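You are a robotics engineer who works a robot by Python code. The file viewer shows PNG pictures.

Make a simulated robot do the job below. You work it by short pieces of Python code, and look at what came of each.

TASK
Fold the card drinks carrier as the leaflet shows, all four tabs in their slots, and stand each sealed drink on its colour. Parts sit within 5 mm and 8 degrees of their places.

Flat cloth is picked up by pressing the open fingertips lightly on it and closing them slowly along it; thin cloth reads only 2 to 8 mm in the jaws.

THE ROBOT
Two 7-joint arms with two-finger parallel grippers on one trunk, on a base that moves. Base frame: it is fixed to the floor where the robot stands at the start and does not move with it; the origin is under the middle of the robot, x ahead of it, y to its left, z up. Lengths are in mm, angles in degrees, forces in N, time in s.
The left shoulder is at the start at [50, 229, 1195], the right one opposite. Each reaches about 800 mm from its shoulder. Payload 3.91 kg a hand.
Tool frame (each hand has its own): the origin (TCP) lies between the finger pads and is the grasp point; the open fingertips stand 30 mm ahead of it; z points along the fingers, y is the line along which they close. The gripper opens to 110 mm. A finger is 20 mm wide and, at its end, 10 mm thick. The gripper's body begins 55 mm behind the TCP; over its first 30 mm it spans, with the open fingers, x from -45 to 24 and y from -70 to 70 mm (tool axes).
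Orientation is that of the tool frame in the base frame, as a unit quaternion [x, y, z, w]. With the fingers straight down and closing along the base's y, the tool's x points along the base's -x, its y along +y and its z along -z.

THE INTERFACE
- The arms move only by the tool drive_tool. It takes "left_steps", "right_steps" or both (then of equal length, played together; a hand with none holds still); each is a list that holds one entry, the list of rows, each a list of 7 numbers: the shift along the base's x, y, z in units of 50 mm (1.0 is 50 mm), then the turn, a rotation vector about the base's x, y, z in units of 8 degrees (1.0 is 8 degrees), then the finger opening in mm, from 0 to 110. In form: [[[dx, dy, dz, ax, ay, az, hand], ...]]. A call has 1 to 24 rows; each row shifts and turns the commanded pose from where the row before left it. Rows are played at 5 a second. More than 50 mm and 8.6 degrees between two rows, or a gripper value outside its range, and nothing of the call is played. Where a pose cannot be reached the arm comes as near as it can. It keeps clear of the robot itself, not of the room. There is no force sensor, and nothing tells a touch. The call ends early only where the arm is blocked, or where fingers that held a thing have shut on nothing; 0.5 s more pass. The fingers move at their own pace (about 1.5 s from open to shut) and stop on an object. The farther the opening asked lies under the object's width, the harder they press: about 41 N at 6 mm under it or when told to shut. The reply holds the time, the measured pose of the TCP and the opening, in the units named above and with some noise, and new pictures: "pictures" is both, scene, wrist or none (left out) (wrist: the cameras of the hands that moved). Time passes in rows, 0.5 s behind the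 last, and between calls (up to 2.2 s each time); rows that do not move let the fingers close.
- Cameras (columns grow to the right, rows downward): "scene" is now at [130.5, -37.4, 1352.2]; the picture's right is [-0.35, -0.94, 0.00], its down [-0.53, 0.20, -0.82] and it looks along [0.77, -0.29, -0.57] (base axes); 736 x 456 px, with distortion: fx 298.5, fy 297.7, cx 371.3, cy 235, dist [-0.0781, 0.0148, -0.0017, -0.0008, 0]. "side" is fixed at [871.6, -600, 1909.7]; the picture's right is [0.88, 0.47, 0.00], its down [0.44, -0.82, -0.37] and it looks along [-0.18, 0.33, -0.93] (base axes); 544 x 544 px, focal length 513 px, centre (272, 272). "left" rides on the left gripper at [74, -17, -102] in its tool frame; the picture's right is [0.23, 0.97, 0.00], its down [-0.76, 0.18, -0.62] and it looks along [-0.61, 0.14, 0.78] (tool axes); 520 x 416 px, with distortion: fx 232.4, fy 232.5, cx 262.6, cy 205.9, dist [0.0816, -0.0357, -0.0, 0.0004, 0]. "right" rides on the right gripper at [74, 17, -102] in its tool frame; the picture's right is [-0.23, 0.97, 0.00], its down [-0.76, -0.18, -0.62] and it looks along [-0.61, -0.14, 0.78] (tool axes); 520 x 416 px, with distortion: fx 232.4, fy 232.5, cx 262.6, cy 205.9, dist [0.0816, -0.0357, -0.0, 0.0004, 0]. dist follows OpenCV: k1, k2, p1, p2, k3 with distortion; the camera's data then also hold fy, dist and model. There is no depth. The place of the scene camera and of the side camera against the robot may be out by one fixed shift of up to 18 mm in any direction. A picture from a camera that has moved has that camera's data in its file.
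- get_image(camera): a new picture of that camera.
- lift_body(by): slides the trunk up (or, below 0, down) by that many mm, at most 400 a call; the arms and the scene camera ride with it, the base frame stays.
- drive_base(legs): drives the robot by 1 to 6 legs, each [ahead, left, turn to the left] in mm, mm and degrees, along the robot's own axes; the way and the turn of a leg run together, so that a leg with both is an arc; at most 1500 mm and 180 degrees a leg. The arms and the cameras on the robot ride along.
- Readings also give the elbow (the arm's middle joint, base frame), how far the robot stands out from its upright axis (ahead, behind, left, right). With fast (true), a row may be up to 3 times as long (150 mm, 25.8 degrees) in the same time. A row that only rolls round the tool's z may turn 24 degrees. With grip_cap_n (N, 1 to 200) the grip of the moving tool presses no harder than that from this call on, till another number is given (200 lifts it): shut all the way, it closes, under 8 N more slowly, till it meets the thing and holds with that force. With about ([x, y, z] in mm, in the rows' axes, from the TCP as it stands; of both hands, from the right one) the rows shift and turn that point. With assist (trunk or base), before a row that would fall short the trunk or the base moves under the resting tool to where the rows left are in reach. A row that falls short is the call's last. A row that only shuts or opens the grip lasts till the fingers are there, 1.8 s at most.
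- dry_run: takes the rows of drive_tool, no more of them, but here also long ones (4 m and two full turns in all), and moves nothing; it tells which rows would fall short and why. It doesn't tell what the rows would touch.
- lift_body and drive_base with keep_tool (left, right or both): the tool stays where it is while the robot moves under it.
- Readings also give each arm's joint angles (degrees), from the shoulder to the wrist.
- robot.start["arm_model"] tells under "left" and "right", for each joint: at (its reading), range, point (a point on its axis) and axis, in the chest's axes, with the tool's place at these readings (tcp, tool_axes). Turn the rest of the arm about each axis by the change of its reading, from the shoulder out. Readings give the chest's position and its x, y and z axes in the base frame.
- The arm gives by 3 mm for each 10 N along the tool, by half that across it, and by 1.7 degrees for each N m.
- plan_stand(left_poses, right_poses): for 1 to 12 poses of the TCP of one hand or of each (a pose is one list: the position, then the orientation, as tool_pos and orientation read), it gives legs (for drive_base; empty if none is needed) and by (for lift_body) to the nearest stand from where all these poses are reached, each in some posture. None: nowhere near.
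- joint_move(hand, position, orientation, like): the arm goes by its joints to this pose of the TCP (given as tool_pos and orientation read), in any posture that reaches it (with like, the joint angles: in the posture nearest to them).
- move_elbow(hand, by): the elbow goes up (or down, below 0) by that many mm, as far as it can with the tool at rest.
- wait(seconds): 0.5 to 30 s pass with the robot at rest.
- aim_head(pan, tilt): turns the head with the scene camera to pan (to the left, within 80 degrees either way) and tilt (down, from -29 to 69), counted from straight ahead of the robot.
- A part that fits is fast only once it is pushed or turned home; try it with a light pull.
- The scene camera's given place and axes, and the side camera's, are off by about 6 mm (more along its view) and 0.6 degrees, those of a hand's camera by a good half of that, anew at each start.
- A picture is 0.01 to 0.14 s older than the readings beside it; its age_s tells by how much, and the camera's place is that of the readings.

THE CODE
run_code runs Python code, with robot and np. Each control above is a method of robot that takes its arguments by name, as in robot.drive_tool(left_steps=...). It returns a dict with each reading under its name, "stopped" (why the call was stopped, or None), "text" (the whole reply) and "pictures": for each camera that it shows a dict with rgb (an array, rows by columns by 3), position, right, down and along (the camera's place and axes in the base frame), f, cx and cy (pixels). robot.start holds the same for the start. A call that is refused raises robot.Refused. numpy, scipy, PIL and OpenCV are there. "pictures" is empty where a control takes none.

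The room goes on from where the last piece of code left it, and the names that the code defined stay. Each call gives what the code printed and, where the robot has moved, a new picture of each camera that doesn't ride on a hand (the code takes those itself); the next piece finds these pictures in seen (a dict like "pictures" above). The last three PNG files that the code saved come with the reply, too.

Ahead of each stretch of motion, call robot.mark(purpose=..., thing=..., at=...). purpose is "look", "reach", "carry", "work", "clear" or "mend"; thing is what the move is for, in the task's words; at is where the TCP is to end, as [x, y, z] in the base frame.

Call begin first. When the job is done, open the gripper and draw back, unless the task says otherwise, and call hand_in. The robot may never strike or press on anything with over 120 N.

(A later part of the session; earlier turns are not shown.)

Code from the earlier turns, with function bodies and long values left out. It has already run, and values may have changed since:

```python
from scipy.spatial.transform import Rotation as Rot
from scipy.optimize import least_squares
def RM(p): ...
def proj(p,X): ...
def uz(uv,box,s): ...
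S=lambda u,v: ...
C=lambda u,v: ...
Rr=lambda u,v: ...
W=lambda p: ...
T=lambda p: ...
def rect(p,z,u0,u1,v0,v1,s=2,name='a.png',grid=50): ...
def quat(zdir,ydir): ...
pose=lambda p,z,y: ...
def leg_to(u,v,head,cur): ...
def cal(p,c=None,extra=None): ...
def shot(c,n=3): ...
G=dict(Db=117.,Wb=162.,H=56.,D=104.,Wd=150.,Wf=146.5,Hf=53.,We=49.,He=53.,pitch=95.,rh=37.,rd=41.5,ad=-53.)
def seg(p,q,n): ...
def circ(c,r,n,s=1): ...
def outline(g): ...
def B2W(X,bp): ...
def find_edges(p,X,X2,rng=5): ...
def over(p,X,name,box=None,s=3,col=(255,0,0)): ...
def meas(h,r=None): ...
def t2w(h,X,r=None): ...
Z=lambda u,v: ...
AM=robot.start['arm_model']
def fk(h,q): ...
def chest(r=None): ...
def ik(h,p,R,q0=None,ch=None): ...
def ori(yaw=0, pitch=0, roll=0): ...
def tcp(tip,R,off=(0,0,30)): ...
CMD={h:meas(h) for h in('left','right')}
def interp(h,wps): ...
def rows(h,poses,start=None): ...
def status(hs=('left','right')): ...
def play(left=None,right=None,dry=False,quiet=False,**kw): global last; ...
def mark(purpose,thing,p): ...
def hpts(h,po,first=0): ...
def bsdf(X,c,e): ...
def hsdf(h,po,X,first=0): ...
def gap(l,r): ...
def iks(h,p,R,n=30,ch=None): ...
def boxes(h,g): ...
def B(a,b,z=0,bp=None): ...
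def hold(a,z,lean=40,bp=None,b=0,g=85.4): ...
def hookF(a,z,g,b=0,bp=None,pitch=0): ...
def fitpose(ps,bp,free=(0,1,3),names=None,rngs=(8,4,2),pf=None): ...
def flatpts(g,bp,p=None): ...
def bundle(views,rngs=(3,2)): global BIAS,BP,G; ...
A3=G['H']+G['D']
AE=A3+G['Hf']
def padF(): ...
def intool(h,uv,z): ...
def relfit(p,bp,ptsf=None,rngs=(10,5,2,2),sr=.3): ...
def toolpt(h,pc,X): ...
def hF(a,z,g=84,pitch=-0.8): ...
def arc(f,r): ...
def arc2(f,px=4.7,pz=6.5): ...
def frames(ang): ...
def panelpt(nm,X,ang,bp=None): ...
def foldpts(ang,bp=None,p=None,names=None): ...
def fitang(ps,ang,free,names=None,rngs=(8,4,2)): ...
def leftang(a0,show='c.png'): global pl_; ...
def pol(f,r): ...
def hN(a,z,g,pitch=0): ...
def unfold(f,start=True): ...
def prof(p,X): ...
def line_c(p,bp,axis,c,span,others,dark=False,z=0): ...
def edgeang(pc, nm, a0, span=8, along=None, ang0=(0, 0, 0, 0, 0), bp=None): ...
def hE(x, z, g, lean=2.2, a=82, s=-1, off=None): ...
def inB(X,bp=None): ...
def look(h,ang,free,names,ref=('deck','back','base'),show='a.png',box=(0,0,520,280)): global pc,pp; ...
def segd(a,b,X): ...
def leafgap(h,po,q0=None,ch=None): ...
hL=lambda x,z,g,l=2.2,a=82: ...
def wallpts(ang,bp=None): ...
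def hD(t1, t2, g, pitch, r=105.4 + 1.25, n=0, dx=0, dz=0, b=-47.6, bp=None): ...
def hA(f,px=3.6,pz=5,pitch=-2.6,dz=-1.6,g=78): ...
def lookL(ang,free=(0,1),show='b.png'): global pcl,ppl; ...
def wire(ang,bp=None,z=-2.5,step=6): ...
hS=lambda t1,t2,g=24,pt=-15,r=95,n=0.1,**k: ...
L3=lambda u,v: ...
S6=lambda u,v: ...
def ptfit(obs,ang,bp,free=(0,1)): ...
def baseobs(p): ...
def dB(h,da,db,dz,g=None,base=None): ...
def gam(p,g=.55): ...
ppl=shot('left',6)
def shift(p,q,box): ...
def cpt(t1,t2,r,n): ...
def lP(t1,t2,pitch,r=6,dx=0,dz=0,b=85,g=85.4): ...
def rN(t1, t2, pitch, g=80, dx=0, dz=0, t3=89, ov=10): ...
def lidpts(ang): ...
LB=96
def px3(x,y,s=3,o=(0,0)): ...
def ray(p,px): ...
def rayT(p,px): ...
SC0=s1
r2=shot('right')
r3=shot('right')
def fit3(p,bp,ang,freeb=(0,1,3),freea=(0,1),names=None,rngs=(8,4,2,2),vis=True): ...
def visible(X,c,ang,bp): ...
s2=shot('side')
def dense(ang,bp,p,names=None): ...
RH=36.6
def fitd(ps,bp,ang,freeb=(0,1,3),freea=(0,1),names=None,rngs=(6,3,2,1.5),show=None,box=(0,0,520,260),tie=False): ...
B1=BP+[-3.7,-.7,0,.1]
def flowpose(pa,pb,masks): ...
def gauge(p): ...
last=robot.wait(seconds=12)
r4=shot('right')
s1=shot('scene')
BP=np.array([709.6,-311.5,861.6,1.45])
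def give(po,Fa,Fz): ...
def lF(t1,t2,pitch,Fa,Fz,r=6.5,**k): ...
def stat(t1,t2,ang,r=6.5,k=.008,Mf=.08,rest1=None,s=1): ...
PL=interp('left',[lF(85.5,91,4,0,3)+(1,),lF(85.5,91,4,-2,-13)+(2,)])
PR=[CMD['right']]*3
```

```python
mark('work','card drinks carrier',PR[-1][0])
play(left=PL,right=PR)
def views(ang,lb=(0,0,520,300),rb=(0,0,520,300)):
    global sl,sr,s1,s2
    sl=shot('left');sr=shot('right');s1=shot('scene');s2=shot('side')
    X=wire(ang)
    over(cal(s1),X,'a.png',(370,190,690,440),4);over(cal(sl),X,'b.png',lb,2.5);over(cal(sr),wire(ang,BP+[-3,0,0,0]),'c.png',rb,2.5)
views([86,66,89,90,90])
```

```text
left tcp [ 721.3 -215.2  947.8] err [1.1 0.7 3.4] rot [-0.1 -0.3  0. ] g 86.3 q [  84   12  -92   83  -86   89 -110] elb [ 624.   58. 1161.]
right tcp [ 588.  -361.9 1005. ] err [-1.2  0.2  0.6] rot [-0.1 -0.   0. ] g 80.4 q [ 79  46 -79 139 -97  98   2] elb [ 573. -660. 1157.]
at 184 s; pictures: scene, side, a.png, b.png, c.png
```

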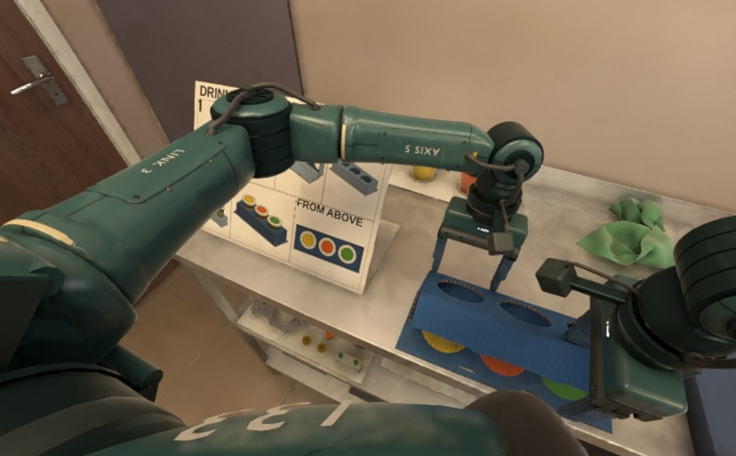

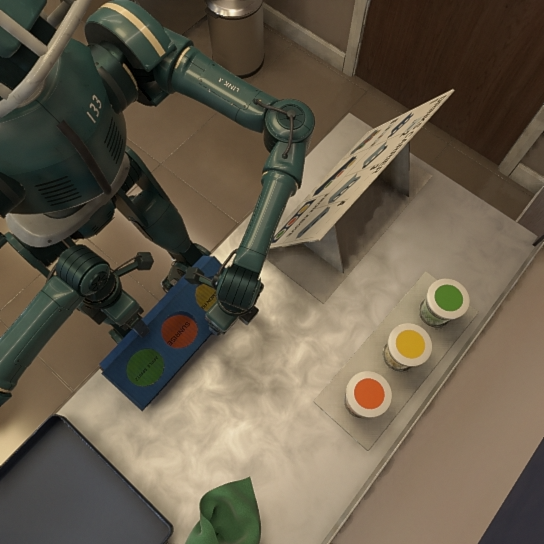

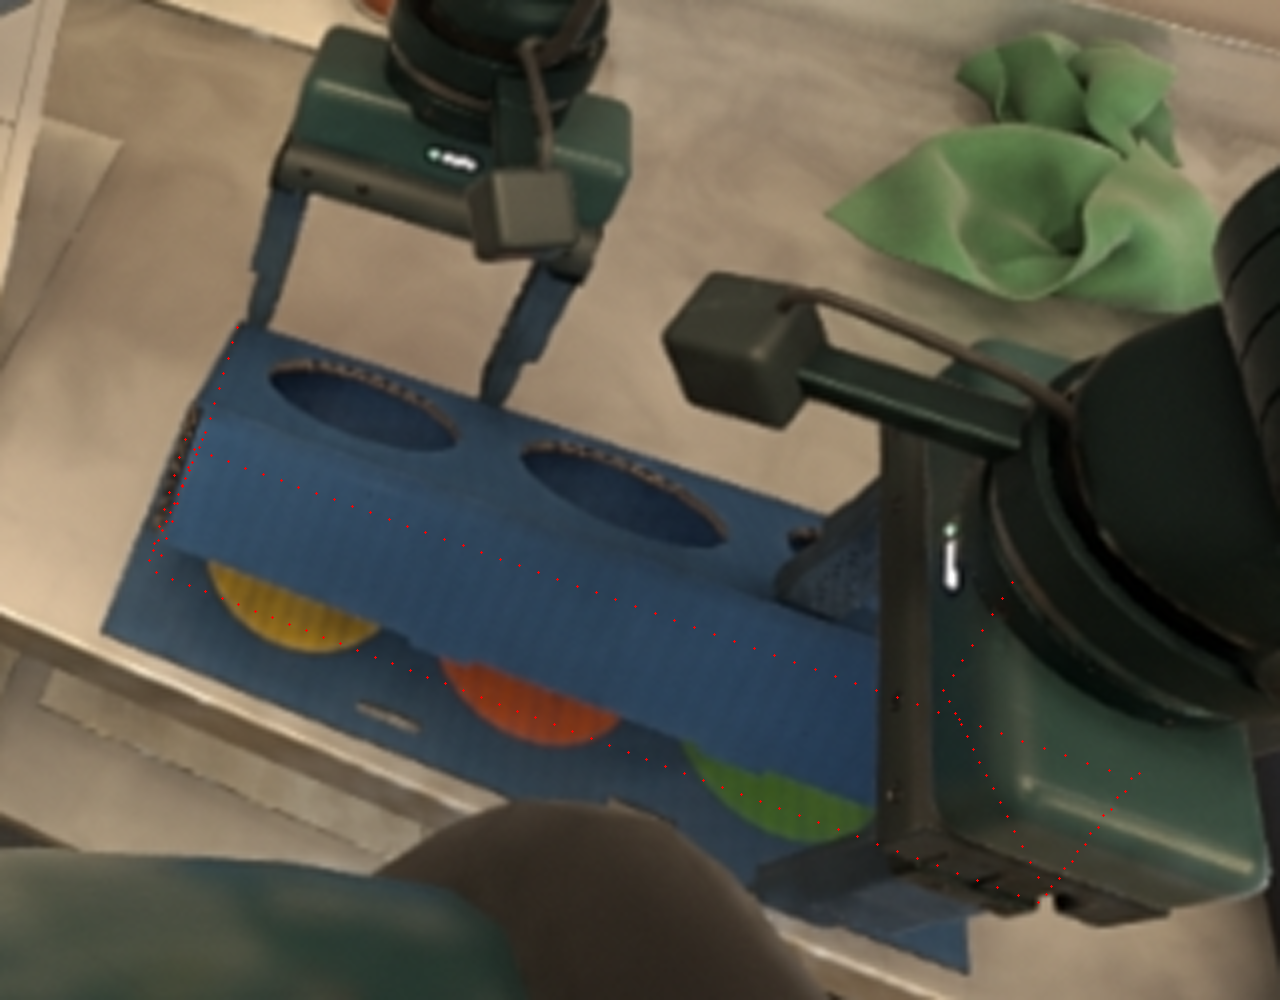

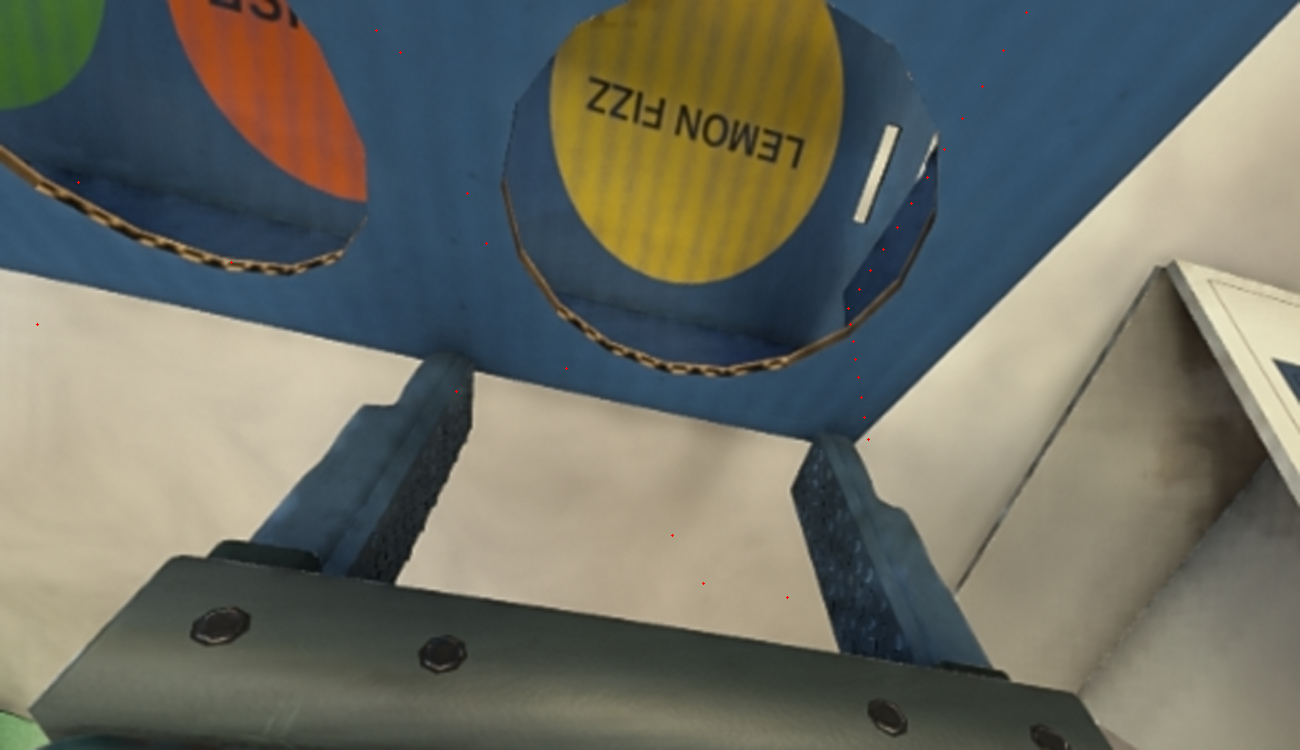

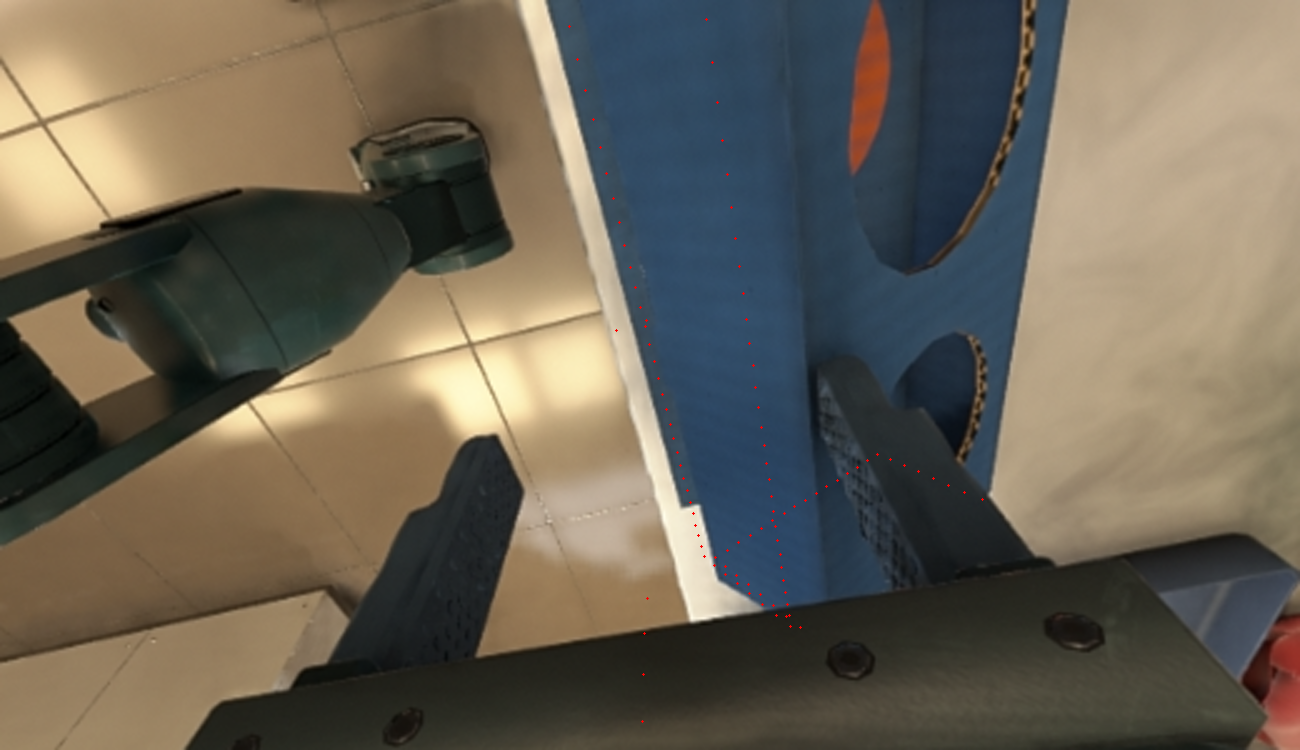

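```python
def edges_all(ang,bp,p):
    ac=G['H']+G['D']/2;o=[];c=inB(T(p['position']),bp);F=frames(ang)
    def add(nm,X,Tn):
        R,t=F[nm];C=(c-t)@R;top=C[2]>-1.25;out=np.c_[Tn[:,1],-Tn[:,0]]
        z=np.full(len(X),0. if top else -2.5)
        X3=np.c_[X,z];Y3=np.c_[X+(Tn if top else -Tn),z];o.append((W(panelpt(nm,X3,ang,bp)),W(panelpt(nm,Y3,ang,bp))))
    for i in(-1,0,1):
        add('base',*circ((G['ad'],i*G['pitch']),G['rd'],60,-1))
        for k in range(16):
            a0,a1=np.radians([22.5*k+22.5,22.5*k]);cc=np.array([ac,i*G['pitch']])
            add('deck',*seg(cc+RH*np.array([np.cos(a0),np.sin(a0)]),cc+RH*np.array([np.cos(a1),np.sin(a1)]),4))
    add('base',*seg((-G['Db'],G['Wb']),(-G['Db'],-G['Wb']),40))
    add('front',*seg((AE,-35),(AE,35),20))
    for s in(-1,1):
        for nm,p_,q_,n in(('base',(-G['Db'],G['Wb']),(0,G['Wb']),16),('front',(AE,G['Wf']),(AE,60),20),('front',(A3,G['Wf']),(AE,G['Wf']),10)):
            X,Tn=seg((p_[0],s*p_[1]),(q_[0],s*q_[1]),n);add(nm,X,-s*Tn)
    # rounded creases as silhouettes
    for P0,P1,n in(((G['H'],148),(G['H'],-148),70),((A3-4,150.2),(G['H']+4,150.2),30),((G['H']+4,-150.2),(A3-4,-150.2),30)):
        X,Tn=seg(P0,P1,n);A=panelpt('deck',np.c_[X,np.full(n,-1.25)],ang,bp);t=panelpt('deck',np.c_[X+Tn,np.full(n,-1.25)],ang,bp)-A
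        R,tt=F['deck'];sg=1 if ((c-tt)@R)[2]>-1.25 else -1;t*=sg
        d=T(p['position'])-A;nn=np.cross(t,d);nn/=np.linalg.norm(nn,axis=1)[:,None];A=A+RC*nn;o.append((W(A),W(A+t)))
    return np.vstack([a for a,b in o]),np.vstack([b for a,b in o])
RC=.4
def fite(ps,bp,ang,freeb=(0,1,3),freea=(0,1),rngs=(8,4,2,1.5),show=None,box=(0,0,520,300),sc=2.5):
    bp=np.array(bp,float);ang=np.array(ang,float);fb=list(freeb);fa=list(freea);ps=ps if isinstance(ps,list) else [ps]
    def un(x):
        b=bp.copy();b[fb]=x[:len(fb)];a=ang.copy();a[fa]=x[len(fb):];return b,a
    for rg in rngs:
        obs=[]
        for p in ps:
            X,X2=edges_all(ang,bp,p);ok,q,n=find_edges(p,X,X2,rg);ok=ok&visible(T(X),T(p['position']),ang,bp);obs.append((ok,q,n))
        def f(x):
            b,a=un(x)
            return np.concatenate([((proj(p,edges_all(a,b,p)[0])-q)*n).sum(1)[ok] for p,(ok,q,n) in zip(ps,obs)]+[(x-x0)*.01])
        x0=np.r_[bp[fb],ang[fa]];s=least_squares(f,x0,loss='cauchy',f_scale=max(.3,rg/4));bp,ang=un(s.x)
    print([p['cam'] for p in ps],'bp',bp.round(2).tolist(),'ang',ang[:3].round(1).tolist(),'th',round(ang[0]+ang[1],2),len(s.fun),round(float(np.median(np.abs(s.fun))),2))
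    if show: over(ps[0],edges_all(ang,bp,ps[0])[0][obs[0][0]],show,box,sc)
    return bp,ang
A=[86,57,89,90,90]
b1,a1=fite(cal(sl),BP,A,(0,1,2,3),show='b.png');fite(cal(sr),BP+[-3,0,0,0],A,(0,1,3),(0,1,2),show='c.png');fite(cal(s1),BP,A,(0,1,3),(0,1,2),rngs=(4,2,1.5),show='a.png',box=(370,190,690,440),sc=4);fite(cal(s2),BP,A,rngs=(3,2,1.5))
def leftr(p,bp,ang):
    # where the left fingertip's near edge meets the deck
    o=[]
    for px in (px3(535,420),px3(997,520)):
        c,d=rayT(p,px);R,t=frames(ang)['deck'];C=(inB(c,bp)-t)@R;D=(inB(c+d,bp)-t)@R-C;P=C+D*(-2.5-C[2])/D[2];o.append((round(P[0]-G['H'],1),round(P[1],1)))
    return o
print(leftr(cal(sl),b1,a1))
```

```text
['left'] bp [702.67, -312.6, 860.24, 1.38] ang [76.6, 67.3, 89.0] th 143.85 184 0.22
['right'] bp [700.41, -312.18, 861.6, 1.35] ang [77.8, 66.2, 80.2] th 143.93 147 0.02
['scene'] bp [703.24, -310.57, 861.6, 1.26] ang [76.8, 65.5, 46.0] th 142.38 224 0.07
['side'] bp [702.6, -312.23, 861.6, 1.39] ang [75.6, 67.0, 89.0] th 142.61 276 0.54
[(np.float64(6.7), np.float64(44.2)), (np.float64(6.6), np.float64(141.9))]
at 184 s; pictures: b.png, c.png, a.png
```

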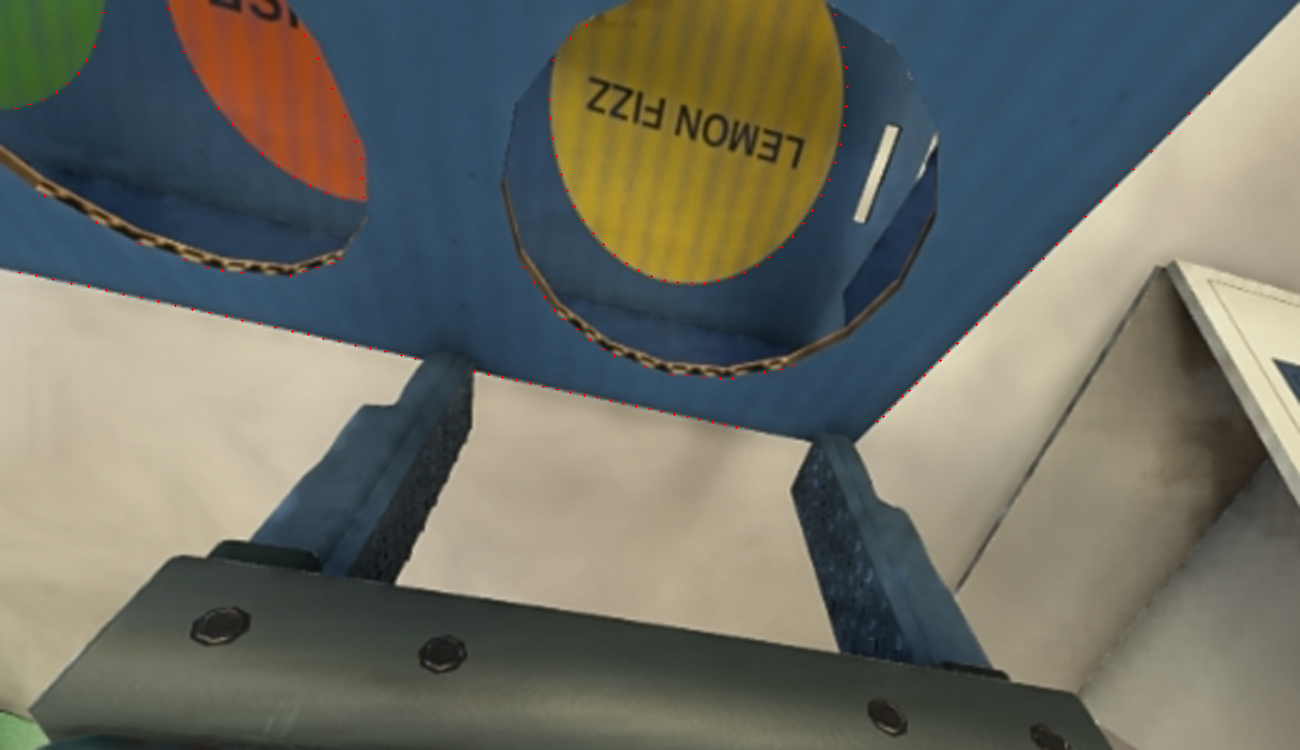

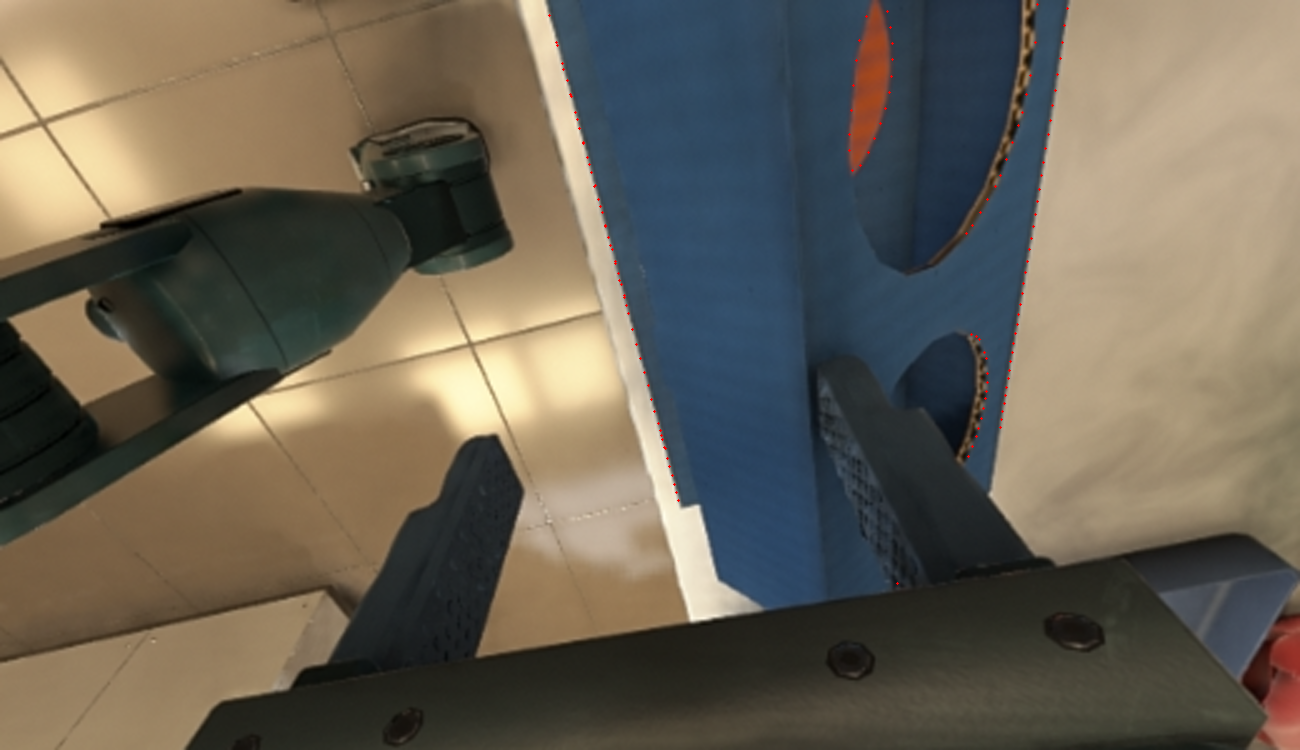

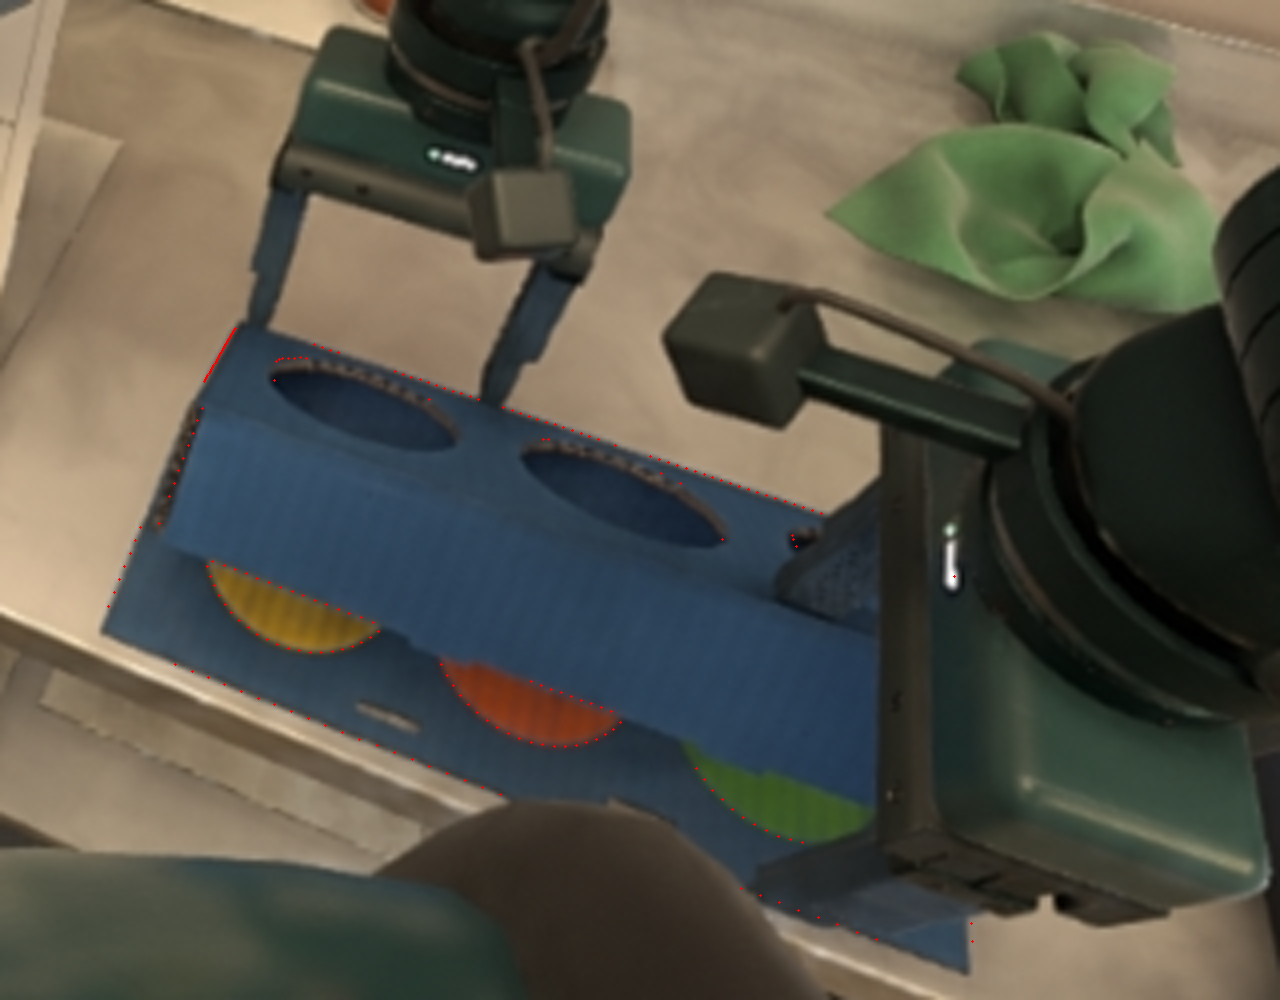

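```python
BP=np.array([702.8,-312.3,861.6,1.37])
print(inB(CMD['right'][0]),inB(hS(76.7,66.7,80,4,r=102,n=1.5)[0]),inB(CMD['left'][0]),inB(meas('left')[0]),inB(lF(76.7,66.7,-10,0,0)[0]))
PL=[];PR=[]
for s in np.linspace(0,1,7)[1:]:
    e=s*s*(3-2*s);t1=76.7+11.3*e;Fz=12+18*min(1,s*1.3)
    PL.append(lF(t1,67,-10-2*e,-Fz/np.tan(np.radians(t1))-2.5,-Fz));PR.append(give(hS(t1,66.7+.5*e,80+16*e,4+8*e,r=102,n=1.5+1.0*e),-1.2,-2))
for l,r in zip(PL,PR): print(inB(l[0]).round(1),inB(r[0]).round(1),gap(l,r),ik('right',r[0],r[1])[0].round(),leafgap('left',l)['fore'])
assert np.linalg.norm(PL[0][0]-CMD['left'][0])<4 and np.linalg.norm(PR[0][0]-CMD['right'][0])<6 and min(gap(l,r) for l,r in zip(PL,PR))>6
mark('work','card drinks carrier',PL[-1][0])
play(left=PL,right=PR)
def chk(A,fa=(0,1),rb=True):
    global sl,sr,s1,s2,bl,al
    sl=shot('left');sr=shot('right');s1=shot('scene');s2=shot('side')
    bl,al=fite(cal(sl),BP,A,(0,1,2,3));print(leftr(cal(sl),bl,al))
    bs,as_=fite(cal(s1),BP,al,(0,1,3),(),rngs=(4,2,1.5))
    b=bs.copy();b[1]-=1.6;X=wire(al,b)
    over(cal(s1),wire(al,bs),'a.png',(370,190,690,440),4);over(cal(sl),wire(al,bl),'b.png',(0,0,520,300),2);over(cal(sr),wire(al,b+[-2.7,0,0,0]),'c.png',(0,0,520,300),2.5)
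chk([88,67,89,90,90])
```

```text
[-114.7  -47.1  142.8] [-114.5  -47.6  142.5] [19.7 96.  82.8] [20.8 96.7 86.2] [23.8 95.4 86.4]
[21.3 95.4 81.7] [-117.4  -47.5  140.4] 41.1 [ 79.  46. -80. 140. -98.  98.   3.] 102
[19.3 95.4 80.6] [-123.6  -47.5  136.5] 47.5 [  78.   46.  -80.  142. -100.   98.    5.] 102
[16.8 95.3 79.5] [-131.6  -47.5  131.1] 56.3 [  77.   46.  -81.  144. -103.   98.    7.] 102
[14.4 95.3 78.3] [-139.3  -47.5  125.3] 64.9 [  74.   44.  -80.  144. -106.  101.    8.] 102
[12.7 95.3 77.4] [-145.   -47.5  120.5] 71.3 [  71.   43.  -79.  144. -108.  103.    9.] 102
[12.  95.3 77.4] [-147.3  -47.5  118.6] 73.8 [  70.   42.  -79.  144. -109.  104.    9.] 102
left tcp [ 719.8 -217.2  947.1] err [ 7.3 -0.5  8.1] rot [-0.1 -0.8  0.3] g 86.3 q [  83   12  -92   82  -86   90 -110] elb [ 627.   52. 1158.]
right tcp [ 573.9 -362.8  992.3] err [17.2  0.5 12.1] rot [-0.3  4.1  0. ] g 92.2 q [  78   46  -82  144 -103   98    7] elb [ 578. -659. 1148.]
['left'] bp [700.64, -312.31, 859.18, 1.43] ang [78.3, 72.5, 89.0] th 150.73 180 0.21
[(np.float64(6.9), np.float64(44.1)), (np.float64(6.8), np.float64(141.9))]
['scene'] bp [701.71, -311.05, 861.6, 1.35] ang [78.3, 72.5, 89.0] th 150.73 187 0.24
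at 185 s; pictures: scene, side, a.png, b.png, c.png
```

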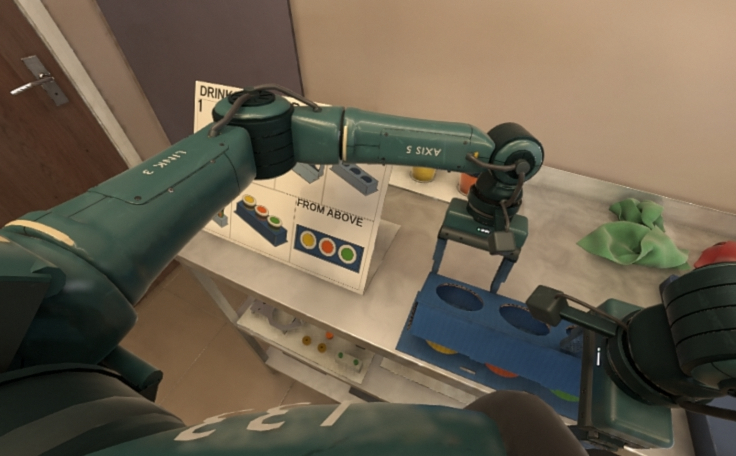

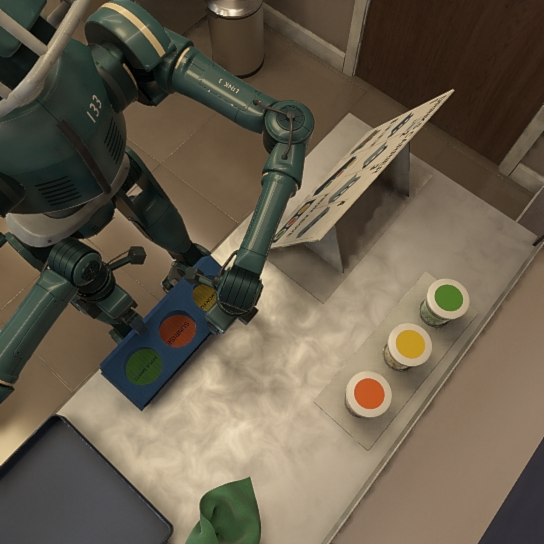

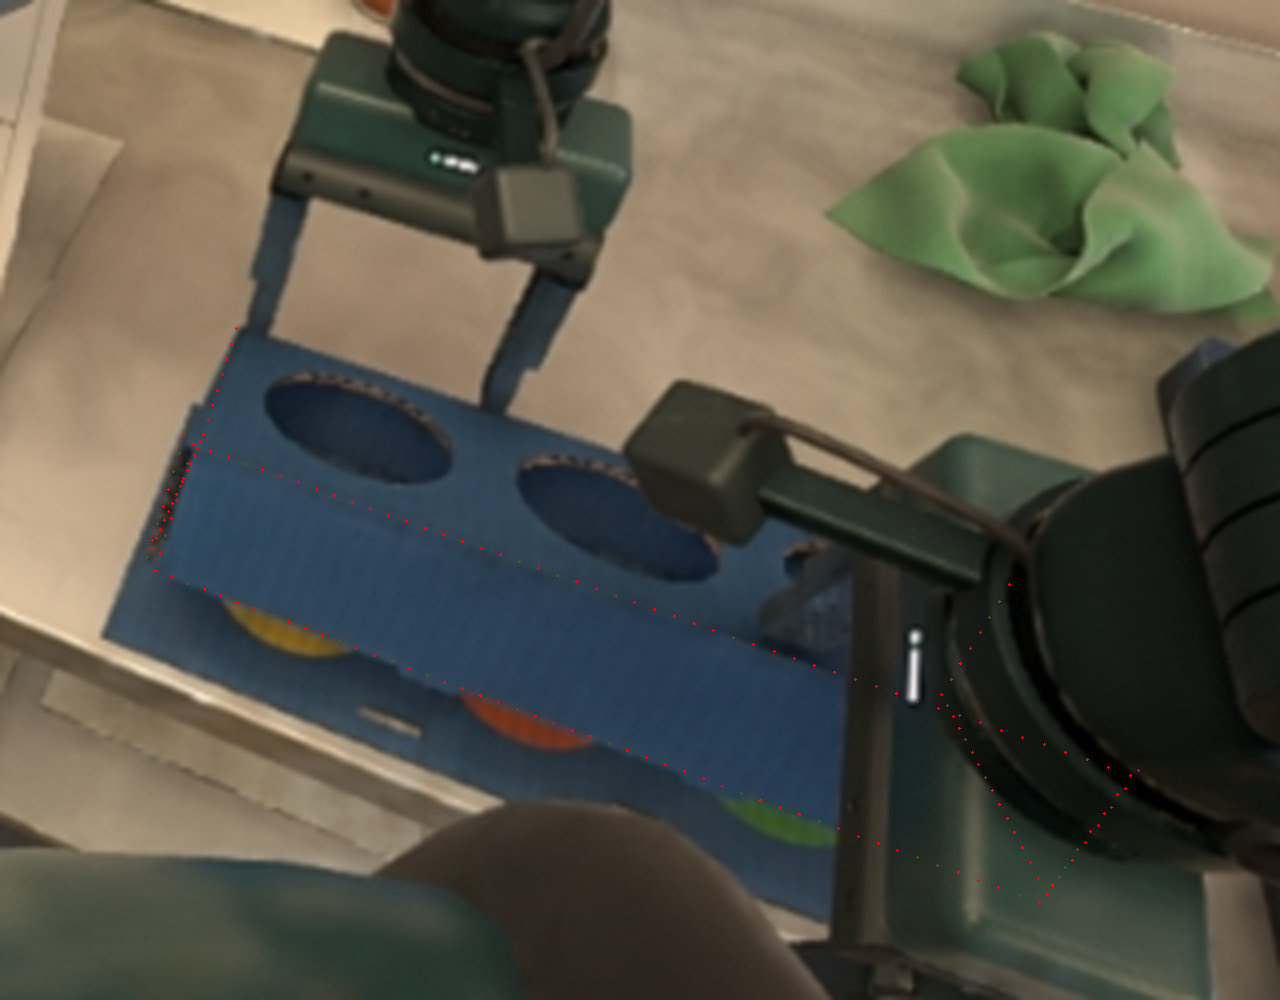

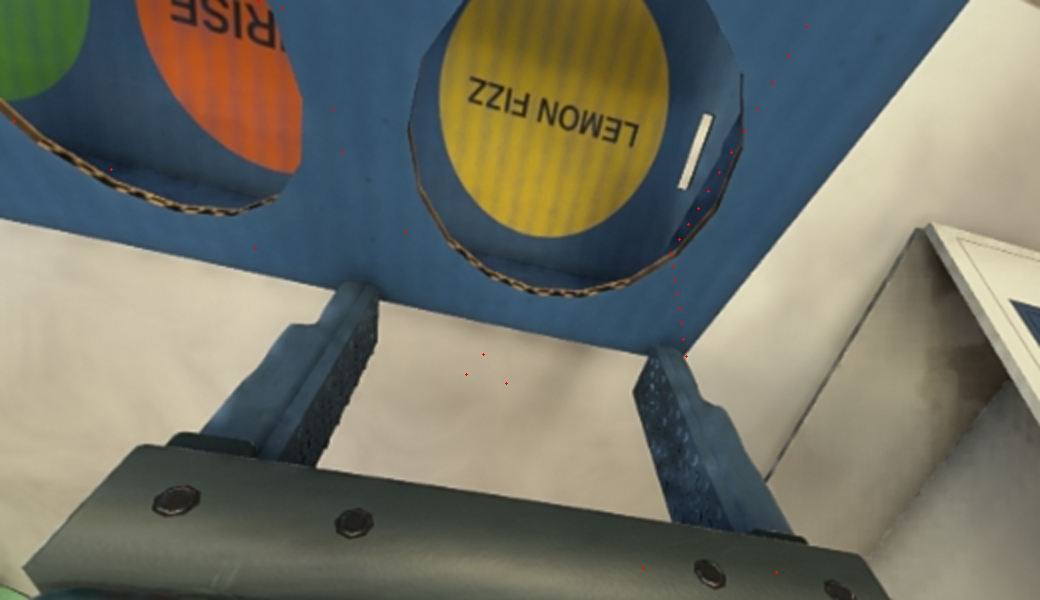

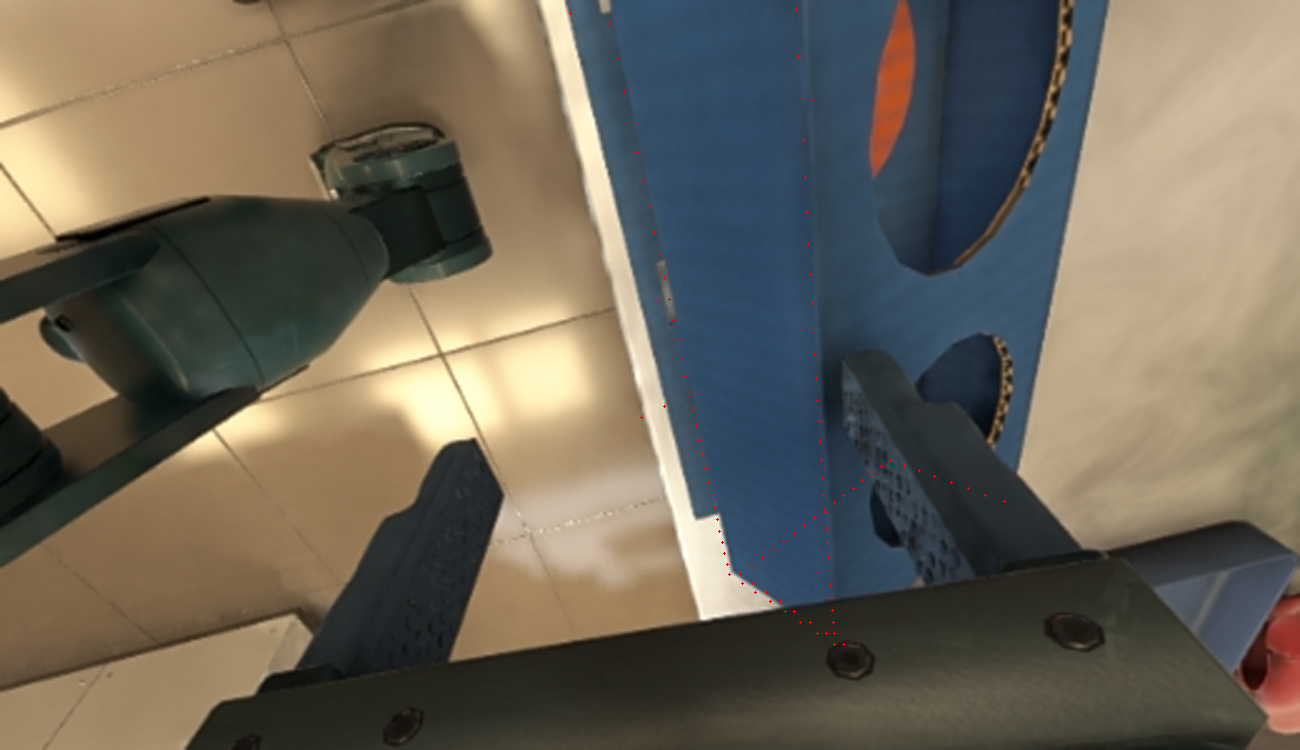

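```python
print(last['text']);print({k:v for k,v in last.items() if k not in('pictures','text')})
for i in range(6): print(i,(meas('left')[0]-PL[i][0]).round(1),(meas('right')[0]-PR[i][0]).round(1),np.degrees((meas('right')[1]*PR[i][1].inv()).as_rotvec()).round(1))
print(AM['right']['range'])
```

```text
clock: 185.2
left_tool_pos: [652.5, -373.6, 947.1]
left_orientation: [0.098, 0.99, 0.011, -0.097]
left_grip_width: 86.3
left_joint angles: [83.4, 12.0, -92.3, 82.4, -85.5, 89.6, -110.5]
left_elbow: [623.1, -90.2, 1158.2]
right_tool_pos: [477.6, -482.6, 992.3]
right_orientation: [0.773, 0.631, 0.04, 0.056]
right_grip_width: 92.2
right_joint angles: [77.7, 45.5, -81.8, 143.8, -103.3, 98.1, 7.2]
right_elbow: [414.5, -772.1, 1148.3]
right hand out of reach, approached as far as the arm can: row 4 (row 4: joint 4 at its end (1 is at the shoulder); short by 11.0 mm and 2.0 degrees)
left joints allow a turn about the tool's z of: [60.0, -280.0]
right joints allow a turn about the tool's z of: [170.0, -180.0]
trunk travel left (down, up): [-415.0, 88.0]
robot x, y, heading: [224.5, -288.8, -10.6]
stands out: [521.0, 295.0, 332.0, 498.0]
chest position: [223.6, -291.4, 1195.0]
chest axes: [[0.9828, -0.1849, 0.0005], [0.1849, 0.9828, -0.0003], [-0.0005, 0.0004, 1.0]]
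head pan, tilt: [22.1, 48.0]
{'stopped': None, 'clock': 185.2, 'left_tool_pos': [652.5, -373.6, 947.1], 'left_orientation': [0.098, 0.99, 0.011, -0.097], 'left_grip_width': 86.3, 'left_joint angles': [83.4, 12.0, -92.3, 82.4, -85.5, 89.6, -110.5], 'left_elbow': [623.1, -90.2, 1158.2], 'right_tool_pos': [477.6, -482.6, 992.3], 'right_orientation': [0.773, 0.631, 0.04, 0.056], 'right_grip_width': 92.2, 'right_joint angles': [77.7, 45.5, -81.8, 143.8, -103.3, 98.1, 7.2], 'right_elbow': [414.5, -772.1, 1148.3], 'right hand out of reach, approached as far as the arm can': 'row 4 (row 4: joint 4 at its end (1 is at the shoulder); short by 11.0 mm and 2.0 degrees)', "left joints allow a turn about the tool's z of": [60.0, -280.0], "right joints allow a turn about the tool's z of": [170.0, -180.0], 'trunk travel left (down, up)': [-415.0, 88.0], 'robot x, y, heading': [224.5, -288.8, -10.6], 'stands out': [521.0, 295.0, 332.0, 498.0], 'chest position': [223.6, -291.4, 1195.0], 'chest axes': [[0.9828, -0.1849, 0.0005], [0.1849, 0.9828, -0.0003], [-0.0005, 0.0004, 1.0]], 'head pan, tilt': [22.1, 48.0]}
0 [-2.  -0.8  3.8] [-12.7  -0.2  -9.7] [-0.3 -3.3  0.1]
1 [-0.  -0.7  4.9] [-6.4 -0.  -5.8] [-0.3 -1.8  0.1]
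2 [ 2.5 -0.7  6. ] [ 1.5  0.1 -0.4] [-0.3  0.1  0.1]
3 [ 4.9 -0.6  7.2] [9.2 0.3 5.4] [-0.3  2.   0.1]
4 [ 6.7 -0.6  8.1] [15.   0.4 10.2] [-0.3  3.5  0. ]
5 [ 7.3 -0.5  8.1] [17.2  0.5 12.1] [-0.3  4.1  0. ]
[[-66.0, 170.0], [-23.0, 147.0], [-147.0, 147.0], [2.0, 144.0], [-164.0, 164.0], [-115.0, 115.0], [-172.0, 172.0]]
at 185 s; pictures: none, as the robot has not moved
```

```python
CMD['left']=PL[2];CMD['right']=(PR[2][0]+[1.5,0,-.4],PR[2][1],PR[3][2])
BP=np.array([701.0,-312.4,861.6,1.38])
_play=play
def play(left=None,right=None,dry=False,**kw):
    if not dry:
        d={h:v for h,v in(('left',left),('right',right)) if v};n=max(len(v) for v in d.values());d={h:v+[v[-1]]*(n-len(v)) for h,v in d.items()}
        k=int(np.ceil(n/24));t=robot.dry_run(**{h+'_steps':[rows(h,v[::-1][::k][::-1])] for h,v in d.items()})['text']
        assert 'every row is in reach' in t,t
    ok=_play(left,right,dry,**kw)
    if not dry:
        for k in last:
            if 'out of reach' in k or 'short' in str(last[k]) and k not in('text','pictures'): print('!!',k,last[k]);ok=False
    return ok
PL=interp('left',[lF(78.3,72.5,-11.5,-12,-44)+(2,),lF(86,72.5,-12,-14,-44)+(4,)])
PR=interp('right',[hS(80,71,102,13,r=88,n=6)+(3,),hS(83,70,108,20,r=62,n=9)+(3,)])
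for l,r in zip(PL,PR): print(inB(l[0]).round(1),inB(r[0]).round(1),gap(l,r),ik('right',r[0],r[1])[0].round(1),leafgap('left',l)['fore'])
print(inB(CMD['left'][0]),inB(CMD['right'][0]))
play(left=PL,right=PR,dry=True)
```

```text
[18.9 95.4 76. ] [-127.9  -47.5  128.9] 58.3 [  76.6   45.6  -81.6  144.  -105.6   98.5    7.1] 101
[19.  95.3 72.5] [-126.7  -47.5  124.6] 60.7 [  75.4   45.1  -81.9  144.  -108.2   99.     7.3] 99
[17.8 95.3 72.5] [-125.1  -47.5  119.6] 60.1 [  74.4   44.8  -82.6  144.  -111.1   99.3    7.3] 99
[15.  95.3 72.6] [-120.4  -47.5  112.5] 55.6 [  73.5   44.7  -84.2  144.  -115.4   99.     7.4] 100
[12.2 95.3 72.6] [-113.3  -47.4  104.2] 48.7 [  73.    45.   -86.7  144.  -120.4   97.9    7.4] 101
[11.  95.3 72.6] [-109.7  -47.4  100.3] 47.3 [  72.4   44.7  -88.   144.  -124.1   98.     7.7] 101
[18.7 95.4 79.5] [-128.3  -47.5  130.7]
right hand would fall short: row 4 (row 4: joint 4 at its end (1 is at the shoulder); short by 7.0 mm and 3.0 degrees; the last pose is in reach with the trunk moved by 50.0 mm; with assist the robot looks for a place from which the rows are in reach)
at 185 s; pictures: scene, side
```

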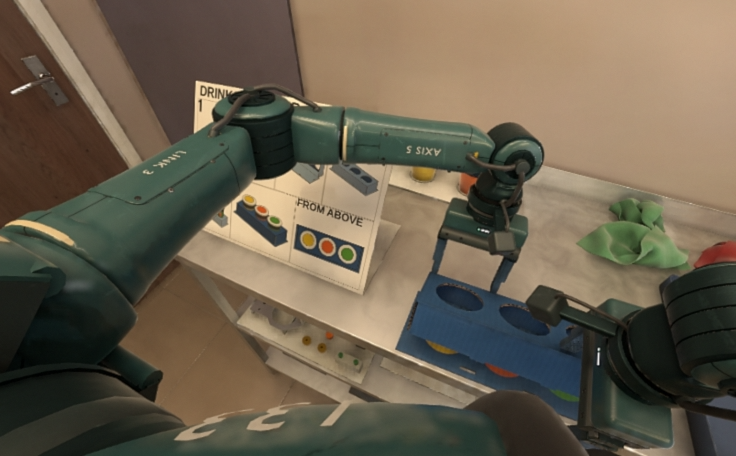

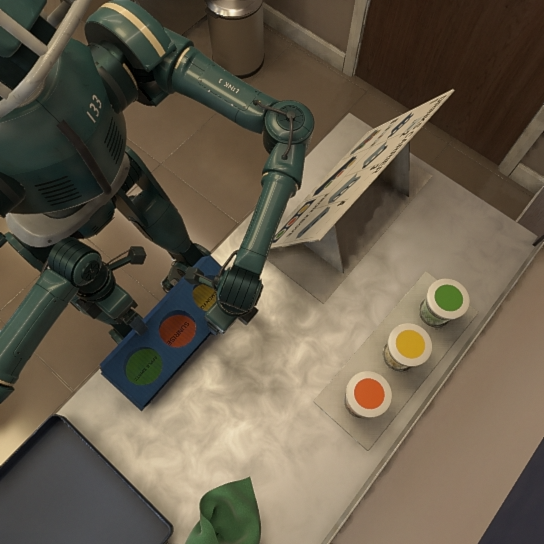

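```python
PR=interp('right',[hS(80,71,102,8.5,r=88,n=6)+(3,),hS(83,70,108,13,r=60,n=10)+(3,)])
for l,r in zip(PL,PR): print(inB(l[0]).round(1),inB(r[0]).round(1),gap(l,r),ik('right',r[0],r[1])[0].round(1))
assert max(ik('right',r[0],r[1])[0][3] for r in PR[1:])<143.7
mark('work','card drinks carrier',PL[-1][0])
play(left=PL,right=PR)
chk([85,70,89,90,90])
```

```text
[18.9 95.4 76. ] [-127.6  -47.5  129.6] 55.6 [  77.4   46.1  -81.9  143.9 -104.1   97.6    6.8]
[19.  95.3 72.5] [-125.9  -47.5  127.1] 55.2 [  77.1   46.2  -82.3  143.6 -104.9   97.4    6.5]
[17.8 95.3 72.5] [-123.6  -47.5  124. ] 51.7 [  76.8   46.3  -82.7  143.2 -105.8   97.     6. ]
[15.  95.3 72.6] [-117.9  -47.5  118.3] 45.2 [  76.2   46.3  -83.8  142.9 -108.8   96.5    5.6]
[12.2 95.3 72.6] [-109.8  -47.5  111.1] 36.3 [  75.5   46.4  -85.1  142.1 -112.    95.7    4.8]
[11.  95.3 72.6] [-105.8  -47.5  107.6] 33.3 [  75.2   46.5  -86.   142.1 -114.5   95.4    4.8]
left tcp [ 710.9 -217.3  945.5] err [ 1.2 -0.4 11.3] rot [-0.3  0.3  0.2] g 86.3 q [  83   12  -92   83  -85   90 -110] elb [ 626.   55. 1158.]
right tcp [ 595.5 -364.3  970.8] err [-0.9 -1.9  1.6] rot [-0.3  0.4 -0. ] g 106.0 q [  75   46  -85  142 -114   96    4] elb [ 575. -662. 1140.]
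['left'] bp [699.63, -311.61, 859.32, 1.48] ang [86.5, 76.0, 89.0] th 162.5 187 0.21
[(np.float64(6.8), np.float64(44.0)), (np.float64(6.7), np.float64(141.9))]
['scene'] bp [701.33, -311.2, 861.6, 1.33] ang [86.5, 76.0, 89.0] th 162.5 174 0.22
at 187 s; pictures: scene, side, a.png, b.png, c.png
```

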